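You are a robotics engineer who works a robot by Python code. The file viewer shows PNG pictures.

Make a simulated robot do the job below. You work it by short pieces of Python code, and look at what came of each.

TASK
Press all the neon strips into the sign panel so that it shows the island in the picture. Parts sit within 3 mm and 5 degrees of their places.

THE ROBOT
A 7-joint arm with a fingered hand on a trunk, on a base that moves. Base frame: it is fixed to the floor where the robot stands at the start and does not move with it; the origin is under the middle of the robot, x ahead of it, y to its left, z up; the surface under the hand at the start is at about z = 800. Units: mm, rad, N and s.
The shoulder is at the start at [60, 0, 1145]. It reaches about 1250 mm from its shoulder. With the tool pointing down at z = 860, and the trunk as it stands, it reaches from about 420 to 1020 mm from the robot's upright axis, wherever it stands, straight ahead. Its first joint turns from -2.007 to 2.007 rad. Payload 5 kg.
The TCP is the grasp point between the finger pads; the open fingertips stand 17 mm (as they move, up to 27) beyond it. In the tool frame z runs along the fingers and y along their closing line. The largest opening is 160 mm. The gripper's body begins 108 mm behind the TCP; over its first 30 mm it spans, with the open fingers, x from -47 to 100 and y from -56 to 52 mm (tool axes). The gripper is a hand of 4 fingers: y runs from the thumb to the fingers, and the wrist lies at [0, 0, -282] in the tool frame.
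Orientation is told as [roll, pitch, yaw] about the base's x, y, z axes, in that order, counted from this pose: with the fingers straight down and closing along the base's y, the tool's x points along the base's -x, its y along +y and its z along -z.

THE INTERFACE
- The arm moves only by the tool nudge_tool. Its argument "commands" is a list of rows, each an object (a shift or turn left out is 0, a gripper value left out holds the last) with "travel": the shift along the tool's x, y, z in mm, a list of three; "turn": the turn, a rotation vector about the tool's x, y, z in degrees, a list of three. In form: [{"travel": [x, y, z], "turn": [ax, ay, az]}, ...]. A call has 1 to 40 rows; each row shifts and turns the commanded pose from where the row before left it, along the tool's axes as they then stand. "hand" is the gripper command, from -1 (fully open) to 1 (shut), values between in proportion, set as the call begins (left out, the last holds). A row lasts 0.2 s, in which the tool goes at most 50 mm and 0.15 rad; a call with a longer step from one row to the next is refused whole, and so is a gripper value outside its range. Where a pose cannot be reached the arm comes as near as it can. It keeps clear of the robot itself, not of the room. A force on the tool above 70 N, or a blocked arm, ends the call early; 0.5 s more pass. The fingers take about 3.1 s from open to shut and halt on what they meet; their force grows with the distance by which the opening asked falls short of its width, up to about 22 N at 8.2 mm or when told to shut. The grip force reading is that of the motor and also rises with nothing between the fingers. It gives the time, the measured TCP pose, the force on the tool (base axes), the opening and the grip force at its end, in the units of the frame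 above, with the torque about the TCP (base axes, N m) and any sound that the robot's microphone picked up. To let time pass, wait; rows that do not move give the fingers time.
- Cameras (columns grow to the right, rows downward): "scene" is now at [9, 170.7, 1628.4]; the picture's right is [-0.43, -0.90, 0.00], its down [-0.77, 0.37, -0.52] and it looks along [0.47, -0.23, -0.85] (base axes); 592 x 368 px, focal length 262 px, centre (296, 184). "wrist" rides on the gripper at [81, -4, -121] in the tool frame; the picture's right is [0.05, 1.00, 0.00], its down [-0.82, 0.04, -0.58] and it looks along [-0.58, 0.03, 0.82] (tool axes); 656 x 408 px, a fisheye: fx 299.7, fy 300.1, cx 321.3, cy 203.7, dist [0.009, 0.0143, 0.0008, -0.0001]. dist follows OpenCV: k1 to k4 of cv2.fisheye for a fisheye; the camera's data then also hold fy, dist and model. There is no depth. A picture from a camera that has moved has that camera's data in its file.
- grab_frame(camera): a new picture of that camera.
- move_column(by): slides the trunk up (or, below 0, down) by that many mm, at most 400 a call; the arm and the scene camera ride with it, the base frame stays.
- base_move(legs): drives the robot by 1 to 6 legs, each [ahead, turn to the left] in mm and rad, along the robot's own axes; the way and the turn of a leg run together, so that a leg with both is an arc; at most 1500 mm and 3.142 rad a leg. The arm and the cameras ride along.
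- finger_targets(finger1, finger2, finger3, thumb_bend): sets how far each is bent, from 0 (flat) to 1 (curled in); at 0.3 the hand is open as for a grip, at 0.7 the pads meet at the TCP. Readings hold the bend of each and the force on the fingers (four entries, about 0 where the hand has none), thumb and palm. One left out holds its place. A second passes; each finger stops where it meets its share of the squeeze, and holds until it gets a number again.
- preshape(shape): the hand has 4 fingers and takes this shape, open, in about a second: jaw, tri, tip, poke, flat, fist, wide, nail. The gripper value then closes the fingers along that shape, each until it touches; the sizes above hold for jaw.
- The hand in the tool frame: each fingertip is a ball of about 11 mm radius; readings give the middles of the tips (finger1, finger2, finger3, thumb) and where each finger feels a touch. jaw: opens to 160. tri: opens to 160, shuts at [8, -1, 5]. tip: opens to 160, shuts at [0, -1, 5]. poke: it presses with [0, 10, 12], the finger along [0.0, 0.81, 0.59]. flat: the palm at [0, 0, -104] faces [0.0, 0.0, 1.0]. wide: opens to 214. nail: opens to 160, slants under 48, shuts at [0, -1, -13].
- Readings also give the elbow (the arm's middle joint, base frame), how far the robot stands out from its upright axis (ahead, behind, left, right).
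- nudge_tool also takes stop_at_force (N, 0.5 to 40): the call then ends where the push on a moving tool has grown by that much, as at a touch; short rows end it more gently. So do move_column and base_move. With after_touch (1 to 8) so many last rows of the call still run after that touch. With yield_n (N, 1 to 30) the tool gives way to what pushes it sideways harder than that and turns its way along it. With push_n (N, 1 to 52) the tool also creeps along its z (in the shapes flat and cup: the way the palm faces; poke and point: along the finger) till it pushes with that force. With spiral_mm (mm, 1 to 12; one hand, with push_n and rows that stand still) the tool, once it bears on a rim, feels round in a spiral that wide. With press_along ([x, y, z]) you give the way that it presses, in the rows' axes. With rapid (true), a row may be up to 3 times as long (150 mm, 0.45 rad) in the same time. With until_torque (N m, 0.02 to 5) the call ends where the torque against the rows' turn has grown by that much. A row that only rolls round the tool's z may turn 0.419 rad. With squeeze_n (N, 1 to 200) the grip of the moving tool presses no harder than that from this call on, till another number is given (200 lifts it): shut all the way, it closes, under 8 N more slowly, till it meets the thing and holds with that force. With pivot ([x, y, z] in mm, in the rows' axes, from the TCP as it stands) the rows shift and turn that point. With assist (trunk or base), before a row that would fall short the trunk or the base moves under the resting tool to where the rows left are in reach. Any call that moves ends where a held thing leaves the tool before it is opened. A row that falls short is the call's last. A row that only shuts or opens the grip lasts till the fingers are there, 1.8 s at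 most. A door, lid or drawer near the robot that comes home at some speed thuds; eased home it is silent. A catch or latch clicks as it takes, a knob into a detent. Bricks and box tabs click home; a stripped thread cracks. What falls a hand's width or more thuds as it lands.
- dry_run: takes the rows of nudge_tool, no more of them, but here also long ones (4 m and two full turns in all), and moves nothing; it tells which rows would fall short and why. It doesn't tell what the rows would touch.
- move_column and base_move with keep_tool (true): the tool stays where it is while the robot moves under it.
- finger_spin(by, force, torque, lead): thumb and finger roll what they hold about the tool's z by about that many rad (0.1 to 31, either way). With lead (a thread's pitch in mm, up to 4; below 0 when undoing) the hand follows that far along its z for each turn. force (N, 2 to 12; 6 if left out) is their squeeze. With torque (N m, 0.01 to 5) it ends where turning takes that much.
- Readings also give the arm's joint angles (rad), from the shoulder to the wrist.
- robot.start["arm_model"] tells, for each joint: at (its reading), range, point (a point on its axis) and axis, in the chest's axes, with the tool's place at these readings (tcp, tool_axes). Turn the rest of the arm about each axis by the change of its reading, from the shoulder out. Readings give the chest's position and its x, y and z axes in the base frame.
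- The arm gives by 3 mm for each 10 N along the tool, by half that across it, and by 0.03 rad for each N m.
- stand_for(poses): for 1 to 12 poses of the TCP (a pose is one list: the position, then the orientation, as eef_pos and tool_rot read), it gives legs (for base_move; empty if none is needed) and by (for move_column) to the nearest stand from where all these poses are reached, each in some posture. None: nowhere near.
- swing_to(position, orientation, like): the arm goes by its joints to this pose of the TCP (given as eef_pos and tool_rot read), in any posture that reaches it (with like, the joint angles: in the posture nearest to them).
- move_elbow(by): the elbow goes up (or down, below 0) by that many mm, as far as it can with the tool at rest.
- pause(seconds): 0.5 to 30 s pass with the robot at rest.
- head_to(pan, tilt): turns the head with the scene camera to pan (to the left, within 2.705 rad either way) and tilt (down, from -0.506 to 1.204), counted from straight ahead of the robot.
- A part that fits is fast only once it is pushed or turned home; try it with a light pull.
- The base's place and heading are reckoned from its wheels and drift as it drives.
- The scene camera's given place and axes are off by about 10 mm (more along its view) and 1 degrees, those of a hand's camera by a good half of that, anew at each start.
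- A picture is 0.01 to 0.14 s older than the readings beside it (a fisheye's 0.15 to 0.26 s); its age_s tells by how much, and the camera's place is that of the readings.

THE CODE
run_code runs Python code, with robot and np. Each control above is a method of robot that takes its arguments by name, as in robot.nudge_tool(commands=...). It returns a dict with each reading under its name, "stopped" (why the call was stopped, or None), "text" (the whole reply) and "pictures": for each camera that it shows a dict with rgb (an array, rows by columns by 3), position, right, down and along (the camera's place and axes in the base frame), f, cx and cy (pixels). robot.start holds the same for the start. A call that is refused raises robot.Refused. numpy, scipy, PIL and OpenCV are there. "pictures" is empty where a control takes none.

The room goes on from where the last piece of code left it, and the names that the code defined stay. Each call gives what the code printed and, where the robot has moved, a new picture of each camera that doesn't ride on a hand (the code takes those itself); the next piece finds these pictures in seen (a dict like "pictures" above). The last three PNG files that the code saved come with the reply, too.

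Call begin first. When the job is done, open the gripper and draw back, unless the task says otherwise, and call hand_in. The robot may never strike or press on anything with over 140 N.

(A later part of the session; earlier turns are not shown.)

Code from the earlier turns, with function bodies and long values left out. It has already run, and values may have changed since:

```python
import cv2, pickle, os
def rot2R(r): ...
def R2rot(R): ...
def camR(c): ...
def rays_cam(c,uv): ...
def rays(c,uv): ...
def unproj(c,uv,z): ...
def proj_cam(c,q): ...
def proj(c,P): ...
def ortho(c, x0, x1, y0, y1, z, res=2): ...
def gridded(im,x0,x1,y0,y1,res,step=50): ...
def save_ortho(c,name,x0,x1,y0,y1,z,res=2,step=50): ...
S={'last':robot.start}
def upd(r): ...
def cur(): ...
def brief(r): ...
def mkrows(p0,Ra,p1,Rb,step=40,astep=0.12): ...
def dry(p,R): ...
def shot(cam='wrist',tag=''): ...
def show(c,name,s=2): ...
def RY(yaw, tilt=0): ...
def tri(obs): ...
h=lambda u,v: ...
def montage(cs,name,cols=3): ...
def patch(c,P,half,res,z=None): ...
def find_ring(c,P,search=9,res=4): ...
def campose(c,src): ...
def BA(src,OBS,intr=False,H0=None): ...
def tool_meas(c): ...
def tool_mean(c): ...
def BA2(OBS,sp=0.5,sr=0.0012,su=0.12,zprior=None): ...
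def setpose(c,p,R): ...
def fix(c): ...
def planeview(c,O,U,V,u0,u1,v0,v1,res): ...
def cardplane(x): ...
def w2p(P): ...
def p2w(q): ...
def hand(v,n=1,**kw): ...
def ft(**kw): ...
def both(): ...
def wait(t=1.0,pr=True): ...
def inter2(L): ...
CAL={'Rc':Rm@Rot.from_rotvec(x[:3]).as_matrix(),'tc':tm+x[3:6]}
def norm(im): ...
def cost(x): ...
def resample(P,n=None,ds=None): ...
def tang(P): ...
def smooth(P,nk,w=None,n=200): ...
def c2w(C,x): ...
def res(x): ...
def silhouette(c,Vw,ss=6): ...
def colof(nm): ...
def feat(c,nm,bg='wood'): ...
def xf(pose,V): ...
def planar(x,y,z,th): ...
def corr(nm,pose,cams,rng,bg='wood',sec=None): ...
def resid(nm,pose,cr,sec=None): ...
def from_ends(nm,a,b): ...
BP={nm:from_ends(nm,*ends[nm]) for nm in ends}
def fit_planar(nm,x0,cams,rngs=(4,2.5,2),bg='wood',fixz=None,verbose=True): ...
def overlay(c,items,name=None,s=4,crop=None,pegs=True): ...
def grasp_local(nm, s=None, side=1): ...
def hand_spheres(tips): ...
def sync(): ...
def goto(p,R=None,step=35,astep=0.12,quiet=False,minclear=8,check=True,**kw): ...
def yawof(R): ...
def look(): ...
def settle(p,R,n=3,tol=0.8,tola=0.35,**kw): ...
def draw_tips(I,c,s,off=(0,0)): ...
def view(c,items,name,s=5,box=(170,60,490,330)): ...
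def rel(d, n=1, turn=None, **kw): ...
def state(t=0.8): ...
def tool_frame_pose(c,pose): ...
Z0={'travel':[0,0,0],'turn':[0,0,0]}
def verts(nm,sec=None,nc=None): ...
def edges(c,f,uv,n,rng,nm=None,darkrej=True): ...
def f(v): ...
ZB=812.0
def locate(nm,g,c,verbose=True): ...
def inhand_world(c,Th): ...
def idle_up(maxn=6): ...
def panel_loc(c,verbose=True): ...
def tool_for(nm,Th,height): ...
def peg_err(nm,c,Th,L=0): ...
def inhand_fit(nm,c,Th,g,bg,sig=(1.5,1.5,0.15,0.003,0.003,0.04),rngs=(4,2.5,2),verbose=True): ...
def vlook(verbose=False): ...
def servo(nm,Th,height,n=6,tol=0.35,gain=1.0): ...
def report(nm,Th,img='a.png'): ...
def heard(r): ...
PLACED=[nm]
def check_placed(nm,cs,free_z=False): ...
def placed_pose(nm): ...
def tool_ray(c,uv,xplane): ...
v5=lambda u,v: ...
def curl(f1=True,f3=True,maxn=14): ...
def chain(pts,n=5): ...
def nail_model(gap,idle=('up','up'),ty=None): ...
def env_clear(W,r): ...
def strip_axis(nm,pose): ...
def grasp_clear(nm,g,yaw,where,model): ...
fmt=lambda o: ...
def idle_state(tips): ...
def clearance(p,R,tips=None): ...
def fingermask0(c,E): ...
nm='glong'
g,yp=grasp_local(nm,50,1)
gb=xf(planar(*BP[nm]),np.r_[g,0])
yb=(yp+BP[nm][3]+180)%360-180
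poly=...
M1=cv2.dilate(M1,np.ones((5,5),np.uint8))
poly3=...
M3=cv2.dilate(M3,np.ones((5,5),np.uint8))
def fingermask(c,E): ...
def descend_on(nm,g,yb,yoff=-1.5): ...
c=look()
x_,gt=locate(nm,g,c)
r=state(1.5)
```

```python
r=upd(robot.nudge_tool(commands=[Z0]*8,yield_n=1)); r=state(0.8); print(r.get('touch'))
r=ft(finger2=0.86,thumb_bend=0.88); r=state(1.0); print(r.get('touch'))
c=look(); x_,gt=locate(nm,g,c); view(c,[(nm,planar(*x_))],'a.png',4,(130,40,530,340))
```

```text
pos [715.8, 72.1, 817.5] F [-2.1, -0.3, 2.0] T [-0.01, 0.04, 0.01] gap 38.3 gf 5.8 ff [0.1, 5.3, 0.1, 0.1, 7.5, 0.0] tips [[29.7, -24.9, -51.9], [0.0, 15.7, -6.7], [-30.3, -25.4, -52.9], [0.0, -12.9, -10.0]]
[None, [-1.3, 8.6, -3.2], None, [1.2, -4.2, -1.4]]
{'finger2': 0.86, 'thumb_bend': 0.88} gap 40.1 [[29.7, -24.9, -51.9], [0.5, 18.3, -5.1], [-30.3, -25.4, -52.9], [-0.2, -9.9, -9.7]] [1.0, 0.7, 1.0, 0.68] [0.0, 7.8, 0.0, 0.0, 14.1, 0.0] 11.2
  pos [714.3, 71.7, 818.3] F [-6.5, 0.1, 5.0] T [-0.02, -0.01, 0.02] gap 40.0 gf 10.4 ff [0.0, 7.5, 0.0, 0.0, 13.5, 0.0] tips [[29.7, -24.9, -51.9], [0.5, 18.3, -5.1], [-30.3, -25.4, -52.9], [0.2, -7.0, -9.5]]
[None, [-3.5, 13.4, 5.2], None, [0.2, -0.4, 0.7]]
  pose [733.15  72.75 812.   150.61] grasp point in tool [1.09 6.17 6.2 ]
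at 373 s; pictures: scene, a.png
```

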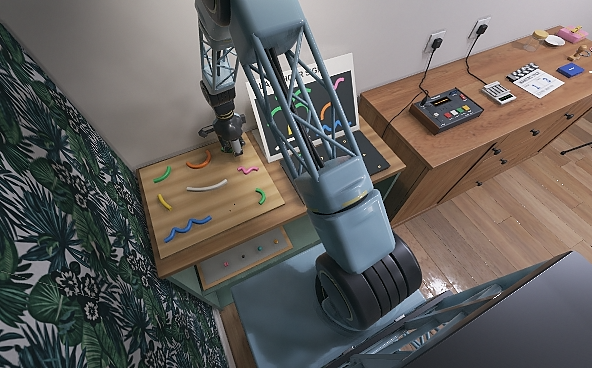

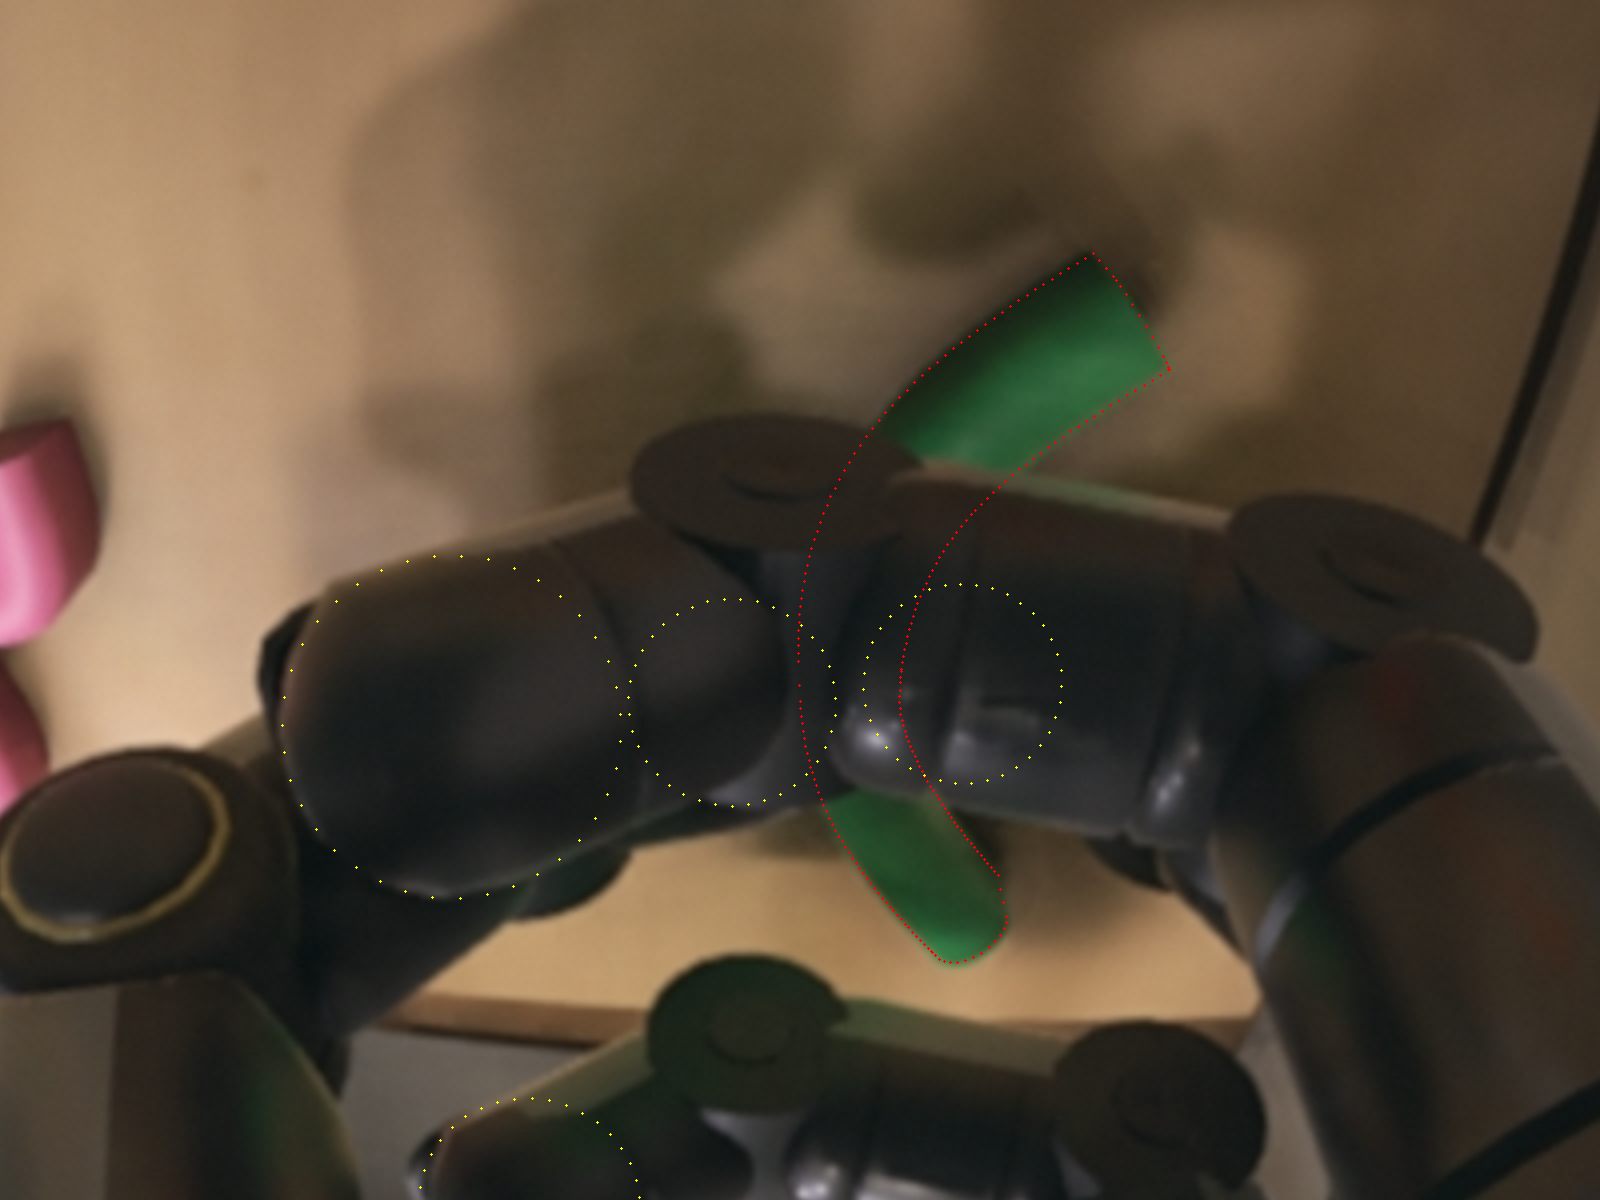

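```python
def blip(v,d=(0,0,0.2),n=1,f1=True,f3=True,**kw):
    t0=S['last']['clock']
    r1=rel(d,n,hand=float(v),**kw)
    k={}
    if f1 is not None: k['finger1']=1.0 if f1 else 0.0
    if f3 is not None: k['finger3']=1.0 if f3 else 0.0
    r2=upd(robot.finger_targets(**k))
    for r in (r1,r2): print('  dt %.1f'%(r['clock']-t0),r['bend'],r['fingertips'],r['finger forces'],r['contact_force'])
blip(0.77); r=state(1.5)
```

```text
dt 0.6 [1.0, 0.7, 1.0, 0.66] [[29.7, -24.9, -51.9], [0.2, 17.5, -5.0], [-30.3, -25.4, -52.9], [0.0, -8.4, -10.9]] [0.0, 1.1, 0.1, 0.0, 3.7, 0.0] [-3.5, -0.8, 3.2]
  dt 2.0 [0.98, 0.7, 0.98, 0.62] [[30.9, -25.9, -48.0], [-0.3, 18.8, -8.8], [-30.2, -26.4, -46.5], [-0.1, -16.1, -11.7]] [0.0, 0.0, 0.1, 0.0, 0.0, 0.0] [-0.1, 0.7, 0.2]
  pos [717.4, 73.3, 816.6] F [0.4, -0.5, 1.0] T [0.03, 0.03, -0.02] gap 36.1 gf 0.1 ff [0.1, 0.0, 0.0, 0.0, 0.0, 0.1] tips [[30.0, -25.8, -52.1], [-0.3, 18.8, -8.8], [-29.5, -25.2, -52.0], [-0.1, -16.1, -11.7]]
at 377 s; pictures: scene
```

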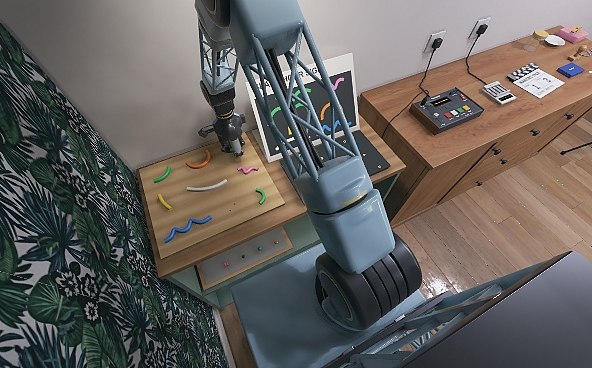

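```python
look(); rel([0,0,20],4); goto([680,130,900],RY(-88))
c=look()
for k in ('glong','pink','orange','white'):
    try: print(k,fit_planar(k,BP[k],[c],fixz=ZB,verbose=False)[0]-BP[k])
    except Exception as ex: print(k,ex)
goto([620,150,930],RY(-88))
for v,n in ((0.77,1),(0.77,3),(1.0,1),(1.0,1),(0.77,3),(1.0,3),(0.77,5)):
    print(v,n); blip(v,(0,0,0.2*n),n,squeeze_n=15); wait(2.0)
```

```text
t 379.8 pos [680.9, 129.8, 901.3] rot [0.005, -0.002, -1.538] F [-0.2, 0.4, 0.3] T [0.02, 0.02, 0.01] gap 35.4 gf 0.0 stop None {}
glong need at least one array to concatenate
pink need at least one array to concatenate
orange [ 0.26  1.18  0.   -0.04]
white [-0.14  0.24  0.    0.24]
t 381.1 pos [619.5, 149.1, 929.6] rot [0.006, -0.002, -1.536] F [-0.2, 0.3, 0.4] T [0.01, 0.0, 0.01] gap 35.6 gf 0.1 stop None {}
0.77 1
  dt 0.6 [0.13, 0.71, 0.11, 0.92] [[30.2, 112.1, -5.3], [-0.1, 18.9, -11.6], [-30.8, 112.7, -5.3], [0.5, -26.3, -10.1]] [0.0, 0.0, 0.1, 0.0, 0.0, 0.0] [0.4, -0.1, 0.0]
  dt 2.0 [0.28, 0.71, 0.27, 0.56] [[30.1, 92.7, 4.7], [-0.5, 19.6, -12.2], [-29.6, 94.5, 5.5], [0.0, -21.8, -13.8]] [0.0, 0.0, 0.1, 0.0, 0.0, 0.0] [0.5, -0.4, 0.0]
  gap 54.8 [[30.1, 34.9, 14.0], [-0.5, 19.6, -12.2], [-29.6, 35.3, 14.8], [0.9, -22.1, -12.8]] [0.56, 0.71, 0.55, 0.53] [0.0, 0.0, 0.0, 0.1, 0.0, 0.0] 0.0
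0.77 3
  dt 1.1 [0.02, 0.71, 0.02, 0.52] [[29.9, 124.0, -14.7], [-0.5, 19.6, -12.2], [-29.7, 124.9, -14.8], [-0.3, -27.7, -13.9]] [0.0, 0.0, 0.0, 0.0, 0.1, 0.0] [-0.6, 0.8, 0.6]
  dt 2.4 [0.24, 0.71, 0.25, 0.56] [[29.5, 97.2, 4.8], [-0.5, 19.6, -12.2], [-29.7, 96.0, 4.1], [-0.3, -23.8, -14.5]] [0.1, 0.0, 0.0, 0.1, 0.0, 0.0] [-0.5, -0.7, -0.3]
  gap 58.9 [[30.4, 37.2, 16.6], [-0.5, 19.6, -12.2], [-29.9, 37.6, 13.8], [-0.3, -23.8, -14.5]] [0.54, 0.71, 0.55, 0.52] [0.1, 0.0, 0.1, 0.0, 0.0, 0.0] 0.0
1.0 1
  dt 4.8 [0.01, 0.76, 0.01, 0.46] [[30.5, 124.0, -15.3], [-0.1, 6.1, -11.2], [-30.6, 124.0, -14.9], [-0.1, -33.1, -14.2]] [0.1, 0.0, 0.0, 0.1, 0.0, 0.0] [0.2, 0.4, 0.6]
  dt 6.2 [0.23, 0.76, 0.23, 0.46] [[29.9, 97.5, 4.0], [-0.1, 6.1, -11.2], [-30.5, 97.7, 4.3], [0.1, -34.3, -14.2]] [0.1, 0.0, 0.1, 0.1, 0.0, 0.0] [-0.7, 0.4, 0.2]
  gap 70.4 [[29.8, 40.8, 18.5], [-0.1, 6.1, -11.2], [-29.6, 40.4, 17.6], [0.1, -34.3, -14.2]] [0.53, 0.76, 0.53, 0.45] [0.1, 0.1, 0.1, 0.1, 0.0, 0.0] 0.1
1.0 1
  dt 0.3 [0.4, 0.76, 0.4, 0.46] [[29.5, 68.6, 15.0], [-0.1, 6.1, -11.2], [-30.1, 68.5, 14.6], [0.0, -36.2, -10.3]] [0.0, 0.0, 0.0, 0.1, 0.0, 0.0] [0.6, 0.2, -0.5]
  dt 1.7 [0.27, 0.76, 0.27, 0.44] [[30.3, 93.8, 5.4], [-0.1, 6.1, -11.2], [-30.5, 94.5, 4.5], [-0.5, -40.1, -10.4]] [0.0, 0.0, 0.0, 0.0, 0.0, 0.0] [1.1, 0.3, 0.1]
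  gap 69.3 [[29.8, 36.1, 12.8], [-0.1, 6.1, -11.2], [-30.0, 36.3, 13.0], [-0.2, -40.1, -9.5]] [0.56, 0.76, 0.56, 0.45] [0.0, 0.0, 0.1, 0.1, 0.0, 0.1] 0.1
0.77 3
  dt 2.3 [0.01, 0.71, 0.01, 0.56] [[29.6, 125.4, -15.5], [-0.5, 20.3, -11.7], [-30.9, 124.8, -14.8], [-0.6, -23.2, -14.2]] [0.1, 0.0, 0.1, 0.0, 0.0, 0.0] [-0.7, -0.4, -0.4]
  dt 3.6 [0.23, 0.71, 0.23, 0.56] [[30.0, 99.3, 4.2], [-0.5, 20.3, -11.7], [-30.0, 99.2, 4.3], [0.4, -22.4, -13.4]] [0.1, 0.0, 0.0, 0.0, 0.1, 0.0] [-0.9, -0.8, 0.3]
  gap 60.6 [[30.0, 40.4, 16.8], [-0.5, 20.3, -11.7], [-29.1, 40.0, 18.0], [-0.3, -21.5, -12.8]] [0.52, 0.71, 0.52, 0.52] [0.1, 0.0, 0.0, 0.0, 0.0, 0.0] 0.0
1.0 3
  dt 5.1 [0.02, 0.76, 0.01, 0.45] [[30.3, 124.5, -15.2], [-0.5, 6.2, -12.8], [-30.2, 124.1, -14.3], [0.1, -34.8, -12.8]] [0.0, 0.0, 0.0, 0.0, 0.1, 0.1] [-0.7, 0.6, -0.5]
  dt 6.4 [0.29, 0.82, 0.3, 0.5] [[30.1, 91.3, 6.6], [0.0, -7.0, -20.4], [-30.4, 89.0, 6.8], [-0.1, -27.2, -14.9]] [0.0, 0.1, 0.0, 0.0, 0.0, 0.0] [1.2, -1.1, 0.9]
  gap 59.4 [[29.8, 33.0, 15.6], [-0.6, -5.6, -20.0], [-29.8, 29.3, 12.8], [-0.1, -27.2, -14.9]] [0.56, 0.82, 0.58, 0.45] [0.0, 0.1, 0.1, 0.0, 0.0, 0.1] 0.0
0.77 5
  dt 2.8 [0.01, 0.71, 0.01, 0.56] [[30.7, 125.1, -15.3], [0.0, 19.5, -11.8], [-30.0, 125.1, -15.1], [-0.2, -22.2, -13.9]] [0.0, 0.0, 0.1, 0.0, 0.1, 0.0] [-0.7, -0.2, 0.4]
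  dt 4.1 [0.22, 0.71, 0.23, 0.56] [[29.9, 100.5, 3.1], [0.0, 19.5, -11.8], [-30.1, 99.0, 1.9], [-0.2, -22.2, -13.9]] [0.0, 0.0, 0.0, 0.0, 0.2, 0.0] [-0.9, -0.4, -0.6]
  gap 61.3 [[29.6, 41.2, 17.2], [0.0, 19.5, -11.8], [-29.6, 41.7, 15.9], [-0.2, -22.2, -13.9]] [0.52, 0.71, 0.53, 0.52] [0.1, 0.0, 0.1, 0.1, 0.0, 0.0] 0.1
at 421 s; pictures: scene
```

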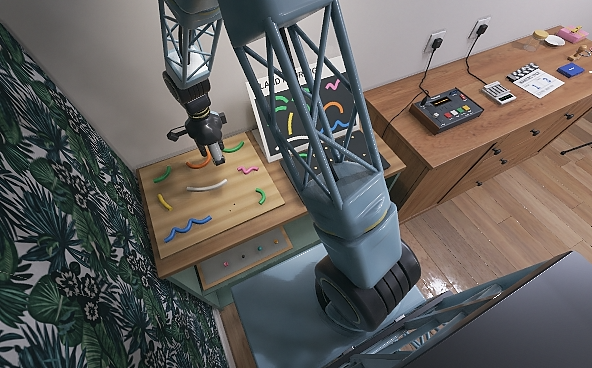

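```python
def reset_nail(v=0.77):
    upd(robot.preshape(shape='nail')); upd(robot.pause(seconds=2.5)); hand(v); return upd(robot.pause(seconds=1.0))
for tg in (0.9,1.0):
    r=reset_nail(0.6); print('start',r['fingertips'][1],r['fingertips'][3])
    r=upd(robot.finger_targets(finger2=tg)); print(' f2',tg,r['fingertips'][1],r['bend'][1])
    for i in range(2): r=upd(robot.pause(seconds=0.5)); print('    ',r['fingertips'][1],r['bend'][1])
    r=reset_nail(0.6)
    r=upd(robot.finger_targets(thumb_bend=tg)); print(' th',tg,r['fingertips'][3],r['bend'][3])
    for i in range(2): r=upd(robot.pause(seconds=0.5)); print('    ',r['fingertips'][3],r['bend'][3])
r=reset_nail(0.77); print(r['fingertips'])
```

```text
start [0.0, 27.0, -12.1] [0.2, -28.0, -13.8]
 f2 0.9 [-0.1, 9.3, -15.1] 0.75
     [-0.4, 1.9, -17.0] 0.79
     [-0.1, -4.6, -21.1] 0.82
 th 0.9 [0.4, -0.5, -20.7] 0.88
     [0.0, 8.7, -23.7] 0.88
     [-0.1, 18.3, -29.2] 0.87
start [-0.1, 25.6, -12.3] [0.1, -29.3, -14.3]
 f2 1.0 [-0.5, 5.3, -22.3] 0.79
     [0.1, -3.0, -29.2] 0.84
     [-0.5, -10.1, -37.0] 0.89
 th 1.0 [-0.4, -1.1, -21.6] 0.88
     [0.3, 13.1, -29.9] 0.93
     [0.0, 24.3, -40.8] 0.96
[[30.4, 122.2, -11.5], [0.3, 19.6, -11.7], [-29.5, 122.1, -12.7], [-0.7, -21.9, -14.0]]
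at 469 s; pictures: scene
```

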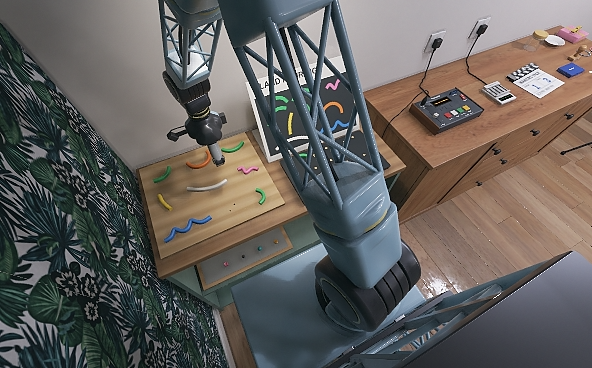

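```python
r=hand(0.80,squeeze_n=200); wait(1); curl()
look(); goto([gb[0],gb[1]+5,890],RY(yb))
c=look(); x_,gt=locate(nm,g,c); print(x_-BP[nm])
c,x_=descend_on(nm,g,yb,yoff=-2.2)
T=np.array(S['last']['fingertips']); gt=c['R'].T@(xf(planar(*x_),np.r_[g,0])-c['p']); print('thumb gap',gt[1]-T[3][1]-15.5)
```

```text
gap 15.8 [[30.3, 121.2, -11.6], [0.0, 18.5, -12.4], [-30.1, 124.9, -15.1], [0.4, -21.3, -14.2]] [0.04, 0.71, 0.01, 0.57] [0.0, 0.0, 0.1, 0.0, 0.1, 0.0] 0.1
curl 7 [1.0, 0.71, 1.0, 0.59] [[29.8, -24.8, -53.3], [0.0, 18.5, -12.4], [-30.0, -25.1, -52.4], [0.2, -20.3, -14.0]]
t 481.7 pos [717.2, 77.9, 892.9] rot [-0.006, 0.002, -1.535] F [0.3, 0.3, 0.3] T [0.02, -0.01, -0.03] gap 34.8 gf 0.0 stop None {}
  pose [734.97  73.75 812.   152.01] grasp point in tool [-3.73  4.53 79.37]
[3.19 1.31 0.   1.18]
  pose [734.57  73.74 812.   151.82] grasp point in tool [-3.78  4.21 79.37]
  pose [734.66  73.31 812.   150.88] grasp point in tool [-0.52 -2.13 31.3 ]
  pose [733.82  73.5  812.   150.49] grasp point in tool [ 0.25 -2.47 13.39]
  pose [733.89  73.55 812.   150.57] grasp point in tool [ 0.32 -2.34 13.39]
  pos [722.8, 74.3, 813.8] F [0.9, 0.2, 0.7] T [0.01, 0.01, 0.01] gap 34.8 gf 0.1 ff [0.0, 0.0, 0.1, 0.0, 0.1, 0.0] tips [[29.8, -24.8, -53.3], [0.0, 18.5, -12.4], [-30.0, -25.1, -52.4], [0.2, -20.3, -14.0]]
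  pose [734.2   73.19 812.   150.39] grasp point in tool [-0.05 -2.43  2.36]
  pos [723.4, 74.8, 810.2] F [0.1, 0.2, 3.4] T [0.0, 0.03, -0.01] gap 34.2 gf 1.6 ff [0.1, 0.9, 0.0, 0.0, 2.1, 0.0] tips [[29.8, -24.8, -53.3], [0.0, 18.5, -12.4], [-30.0, -25.1, -52.4], [0.2, -20.6, -13.9]]
[None, [-0.1, 17.9, -2.6], None, [-0.1, -20.0, -2.3]]
  pose [733.61  73.31 812.   150.7 ] grasp point in tool [-0.22 -2.37 -1.91]
thumb gap 1.4337528500493022
at 491 s; pictures: scene
```

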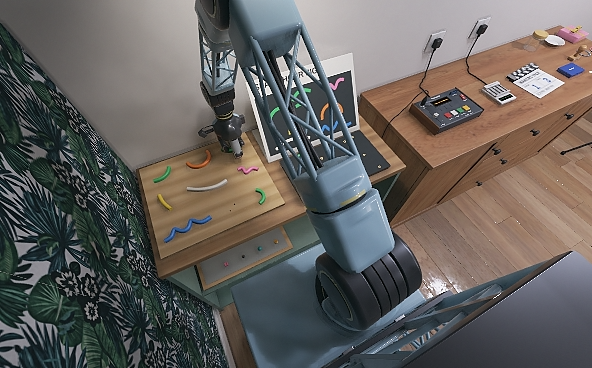

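```python
BP[nm]=x_.copy()
rel(c['R']@np.array([0,1.4,0])+[0,0,0.8],2); r=state(0.6); print(r.get('touch'))
r=ft(finger2=0.9); print(r.get('touch')); r=state(1.5); print(r.get('touch'))
c=look(); x_,gt=locate(nm,g,c); view(c,[(nm,planar(*x_))],'a.png',4,(130,40,530,340))
```

```text
pos [724.0, 74.7, 810.1] F [-1.2, 1.0, 3.5] T [0.02, 0.06, -0.03] gap 34.4 gf 1.5 ff [0.0, 0.6, 0.1, 0.0, 2.7, 0.1] tips [[29.8, -24.8, -53.3], [0.0, 18.5, -12.4], [-30.0, -25.1, -52.4], [0.2, -20.4, -14.2]]
[None, [1.3, 17.9, -2.3], None, [0.1, -16.6, -4.7]]
{'finger2': 0.9} gap 34.8 [[29.8, -24.8, -53.3], [0.5, 12.9, -11.1], [-30.0, -25.1, -52.4], [-0.2, -21.3, -14.1]] [1.0, 0.73, 1.0, 0.58] [0.0, 4.0, 0.1, 0.0, 1.5, 0.0] 3.1
[None, [-0.2, 12.9, -1.2], None, [-0.3, -14.1, -6.6]]
  pos [725.3, 74.5, 810.5] F [0.6, 0.0, 4.8] T [-0.05, 0.0, 0.04] gap 34.4 gf 3.3 ff [0.0, 3.7, 0.0, 0.1, 1.5, 0.0] tips [[29.8, -24.8, -53.3], [0.5, 12.9, -11.1], [-30.0, -25.1, -52.4], [-0.2, -21.3, -14.1]]
[None, [0.3, 13.1, -1.4], None, [0.3, -15.1, -7.0]]
  pose [734.18  72.9  812.   150.54] grasp point in tool [-0.03 -3.81 -1.28]
at 495 s; pictures: scene, a.png
```

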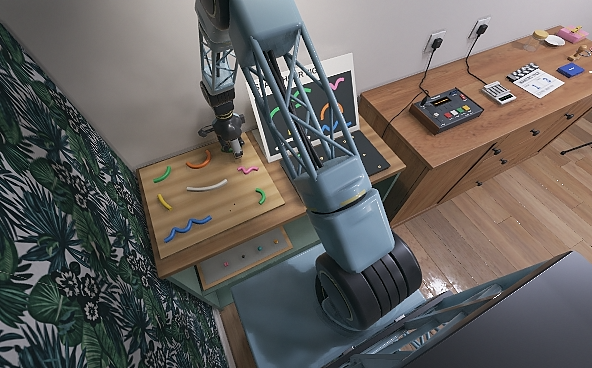

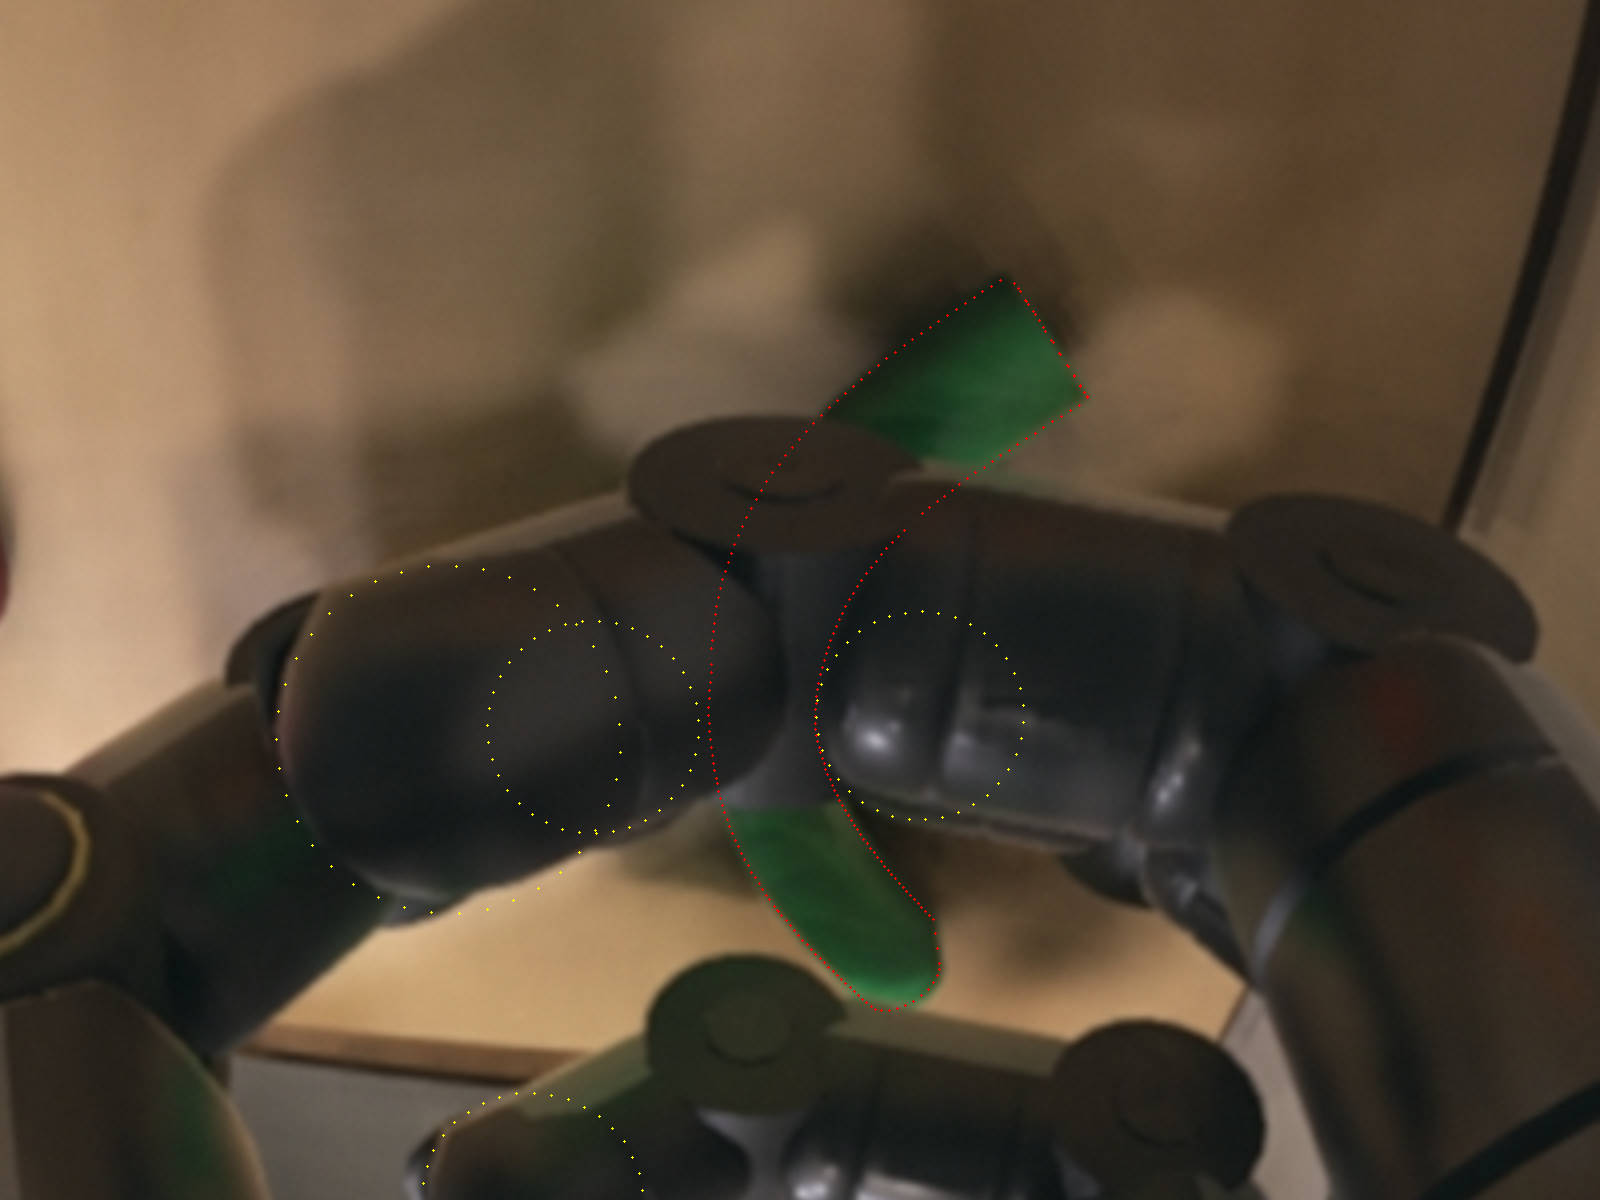

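```python
rel([0,0,1.5],2); r=state(0.6); print(r.get('touch'))
r=ft(finger2=0.95); print(r.get('touch')); r=state(1.5); print(r.get('touch'))
```

```text
pos [724.0, 74.1, 810.5] F [0.0, -1.5, 0.6] T [0.01, -0.05, 0.03] gap 34.3 gf 0.5 ff [0.0, 0.9, 0.0, 0.2, 0.3, 0.0] tips [[29.8, -24.8, -53.3], [0.5, 12.9, -11.1], [-30.0, -25.1, -52.4], [-0.2, -21.3, -14.1]]
[None, [-0.1, 13.2, -0.2], None, [0.8, -9.7, -8.9]]
{'finger2': 0.95} gap 34.3 [[29.8, -24.8, -53.3], [-0.1, 9.2, -9.6], [-30.0, -25.1, -52.4], [-0.2, -21.3, -14.1]] [1.0, 0.74, 1.0, 0.57] [0.1, 3.6, 0.0, 0.0, 2.0, 0.1] 2.5
[None, [-0.4, 4.7, -5.9], None, [-0.3, -10.9, -8.5]]
  pos [724.2, 74.2, 810.8] F [0.1, -0.5, 2.1] T [-0.02, -0.03, 0.0] gap 34.2 gf 2.9 ff [0.1, 4.0, 0.0, 0.0, 1.8, 0.0] tips [[29.8, -24.8, -53.3], [-0.1, 9.2, -9.6], [-30.0, -25.1, -52.4], [0.1, -22.7, -14.7]]
[None, [-0.8, 4.4, -5.2], None, [-0.3, -11.4, -9.2]]
at 499 s; pictures: scene
```

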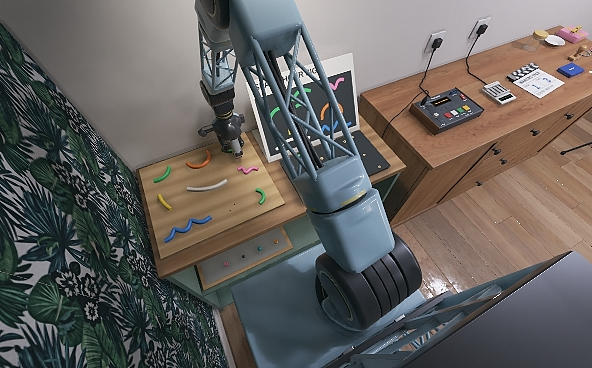

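```python
r=ft(thumb_bend=0.92); print(r.get('touch')); r=state(1.5); print(r.get('touch'))
c=look(); x_,gt=locate(nm,g,c)
```

```text
{'thumb_bend': 0.92} gap 37.0 [[29.8, -24.8, -53.3], [-0.4, 12.0, -9.4], [-30.0, -25.1, -52.4], [0.3, -16.9, -11.5]] [1.0, 0.73, 1.0, 0.61] [0.0, 5.0, 0.0, 0.0, 16.5, 0.1] 11.2
[None, [-0.3, 4.2, -5.8], None, [-0.2, -8.4, -5.9]]
  pos [722.1, 76.1, 814.6] F [-4.7, 0.0, 9.6] T [-0.01, 0.05, 0.01] gap 37.0 gf 9.6 ff [0.1, 5.7, 0.0, 0.1, 13.0, 0.0] tips [[29.8, -24.8, -53.3], [-0.1, 11.5, -8.6], [-30.0, -25.1, -52.4], [0.3, -17.6, -11.5]]
[None, [0.0, 4.4, -5.8], None, [0.2, -8.2, -4.7]]
  pose [733.33  73.59 812.   150.27] grasp point in tool [-0.39 -2.12  3.14]
at 502 s; pictures: scene
```

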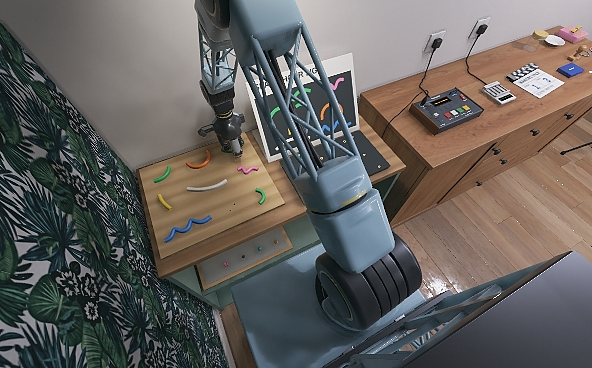

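```python
r=upd(robot.nudge_tool(commands=[Z0]*5,squeeze_n=1)); r=state(1.0); print(r.get('touch'),r['shape'])
```

```text
pos [722.4, 76.1, 814.3] F [-3.9, -0.2, 7.7] T [0.01, 0.05, -0.01] gap 37.4 gf 7.1 ff [0.0, 3.8, 0.1, 0.1, 10.2, 0.0] tips [[29.8, -24.8, -53.3], [-0.1, 12.3, -10.0], [-30.0, -25.1, -52.4], [-0.1, -17.7, -10.6]]
[None, [-0.1, 2.5, -7.7], None, [0.5, -8.2, -6.7]] fingers
at 505 s; pictures: scene
```

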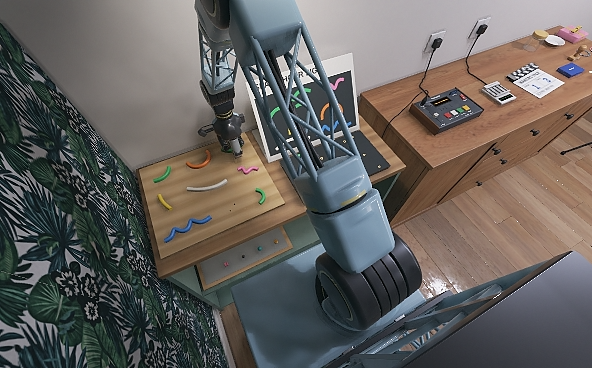

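```python
rel([-0.7,0,2.5],3); r=state(0.8); print(r.get('touch'))
c=look(); x_,gt=locate(nm,g,c)
```

```text
pos [723.0, 75.1, 815.1] F [-2.9, -0.8, 5.4] T [-0.01, 0.03, -0.04] gap 37.6 gf 5.4 ff [0.0, 3.4, 0.0, 0.1, 7.1, 0.0] tips [[29.8, -24.8, -53.3], [0.4, 12.6, -9.1], [-30.0, -25.1, -52.4], [0.4, -16.1, -11.0]]
[None, [0.3, 4.2, -6.4], None, [-0.6, -8.0, -5.3]]
  pose [733.99  73.81 812.   150.51] grasp point in tool [-0.27 -1.48  3.13]
at 507 s; pictures: scene
```

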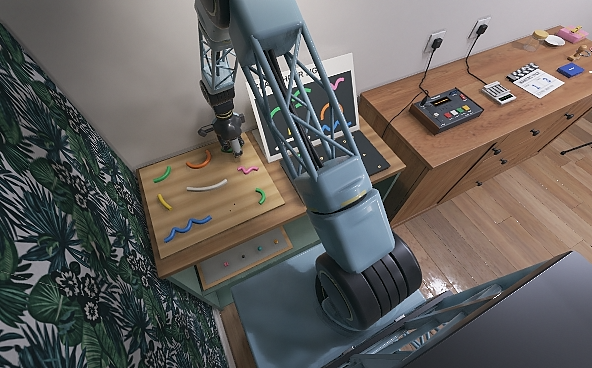

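```python
for i in range(4):
    rel([-0.5,0,2.0],3); r=state(0.8); print(r.get('touch'))
    c=look(); 
    try: x_,gt=locate(nm,g,c)
    except Exception as ex: print(ex)
    if max(r['finger forces'])<0.5: break
view(c,[(nm,planar(*BP[nm]))],'a.png',4,(130,40,530,340))
```

```text
pos [722.5, 74.1, 816.3] F [-2.0, -0.2, 2.0] T [-0.02, 0.02, 0.02] gap 38.0 gf 3.1 ff [0.0, 1.6, 0.0, 0.1, 3.7, 0.0] tips [[29.8, -24.8, -53.3], [0.5, 12.1, -10.5], [-30.0, -25.1, -52.4], [0.0, -18.0, -10.7]]
[None, [1.9, 3.2, -3.2], None, [0.0, -7.9, -4.3]]
  pose [733.97  72.48 812.   150.49] grasp point in tool [-0.18 -1.79  4.67]
  pos [723.0, 74.3, 818.4] F [-1.5, 1.1, 1.1] T [0.03, 0.03, -0.04] gap 37.5 gf 0.8 ff [0.0, 0.9, 0.0, 0.0, 1.5, 0.0] tips [[29.8, -24.8, -53.3], [0.5, 12.3, -9.7], [-30.0, -25.1, -52.4], [-0.3, -17.6, -11.0]]
[None, [4.4, 5.1, -0.3], None, [0.7, -8.2, -1.7]]
  pose [734.33  73.06 812.   150.34] grasp point in tool [-0.46 -1.71  7.  ]
  pos [721.5, 73.8, 818.7] F [0.2, -0.3, 0.9] T [-0.05, 0.0, -0.01] gap 37.8 gf 1.3 ff [0.1, 0.8, 0.0, 0.0, 1.6, 0.0] tips [[29.8, -24.8, -53.3], [0.5, 12.3, -9.7], [-30.0, -25.1, -52.4], [0.4, -16.7, -10.7]]
[None, [-0.5, 4.6, 0.6], None, [0.0, -6.9, -3.3]]
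  pose [732.97  72.48 812.   151.31] grasp point in tool [ 0.2  -1.62  5.67]
  pos [722.4, 74.9, 820.6] F [-0.7, 0.3, 0.7] T [0.0, -0.02, -0.01] gap 38.0 gf 0.2 ff [0.1, 0.3, 0.0, 0.1, 0.2, 0.0] tips [[29.8, -24.8, -53.3], [0.5, 12.3, -9.7], [-30.0, -25.1, -52.4], [0.3, -15.2, -10.3]]
[None, [0.4, 5.2, 0.1], None, None]
  pose [733.34  73.26 812.   150.63] grasp point in tool [-0.19 -1.95  8.51]
at 516 s; pictures: scene, a.png
```

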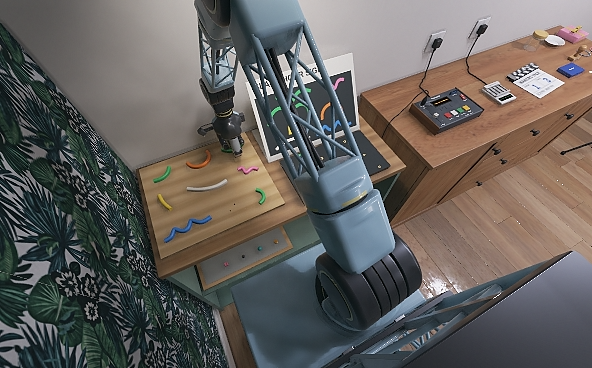

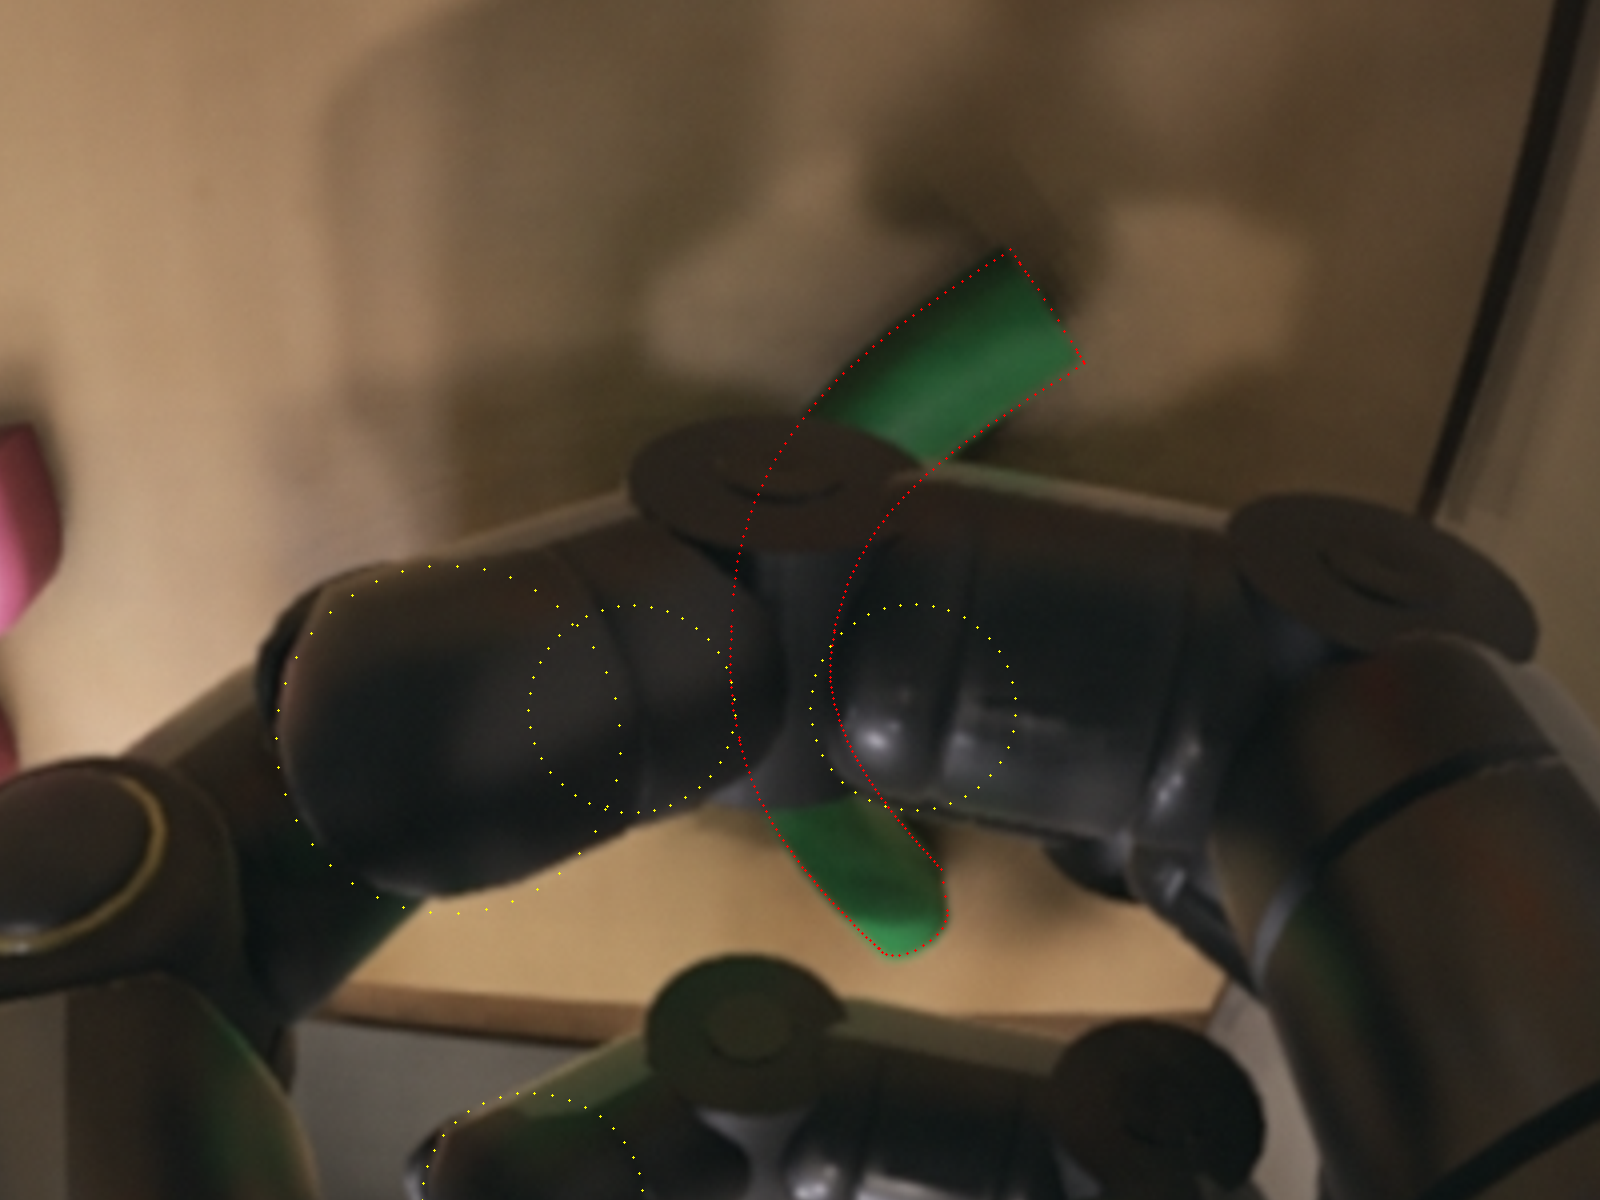

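```python
look(); rel([0,0,25],4); goto([600,150,950],RY(-60)); goto([560,150,980],RY(0))
upd(robot.nudge_tool(commands=[Z0],squeeze_n=15))
r=reset_nail(0.70); print(r['fingertips'])
r=upd(robot.preshape(shape='jaw')); upd(robot.pause(seconds=2))
look(); sv=[]
for p,R in [([500,100,990],RY(0,5)),([520,280,990],RY(0,5)),([660,280,960],RY(0,5)),([660,130,960],RY(0,5))]:
    goto(p,R,quiet=True); sv.append(look())
NB={}
for k in BP:
    if k in PLACED: continue
    NB[k],_=fit_planar(k,BP[k],sv,rngs=(5,3,2),fixz=ZB,verbose=False); print(k,NB[k],NB[k]-BP[k])
show(sv[1],'a.png');show(sv[2],'b.png');show(sv[3],'c.png')
```

```text
t 519.5 pos [599.6, 151.5, 947.1] rot [0.007, 0.002, -1.048] F [0.3, 0.8, 0.2] T [0.0, -0.02, 0.01] gap 37.9 gf 0.0 stop None {}
t 521.8 pos [559.4, 153.1, 977.6] rot [-0.003, -0.004, 0.001] F [0.0, -0.6, 0.6] T [0.04, 0.02, -0.01] gap 37.9 gf 0.1 stop None {}
[[29.8, 122.3, -14.1], [-0.3, 21.9, -12.5], [-29.9, 123.7, -14.2], [-0.4, -25.1, -14.0]]
blue [468.45 318.71 812.     6.99] [ 0.94 -0.89  0.    0.32]
white [599.14 216.69 812.   168.56] [ 1.36 -0.23  0.    0.11]
orange [ 727.38  208.06  812.   -163.89] [ 1.56  0.52  0.   -0.37]
yellow [600.62 368.38 812.    36.18] [1.01 0.55 0.   0.22]
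pink [611.92  56.54 812.   -34.25] [ 1.38 -0.93  0.   -0.62]
gmid [ 723.74  350.09  812.   -159.37] [ 1.63  0.81  0.   -0.46]
gcurl [478.77  56.57 812.   -59.03] [ 2.35 -0.99  0.    1.86]
glong [733.56  73.06 812.   150.71] [-0.06 -0.25  0.    0.01]
at 541 s; pictures: scene, a.png, b.png, c.png
```

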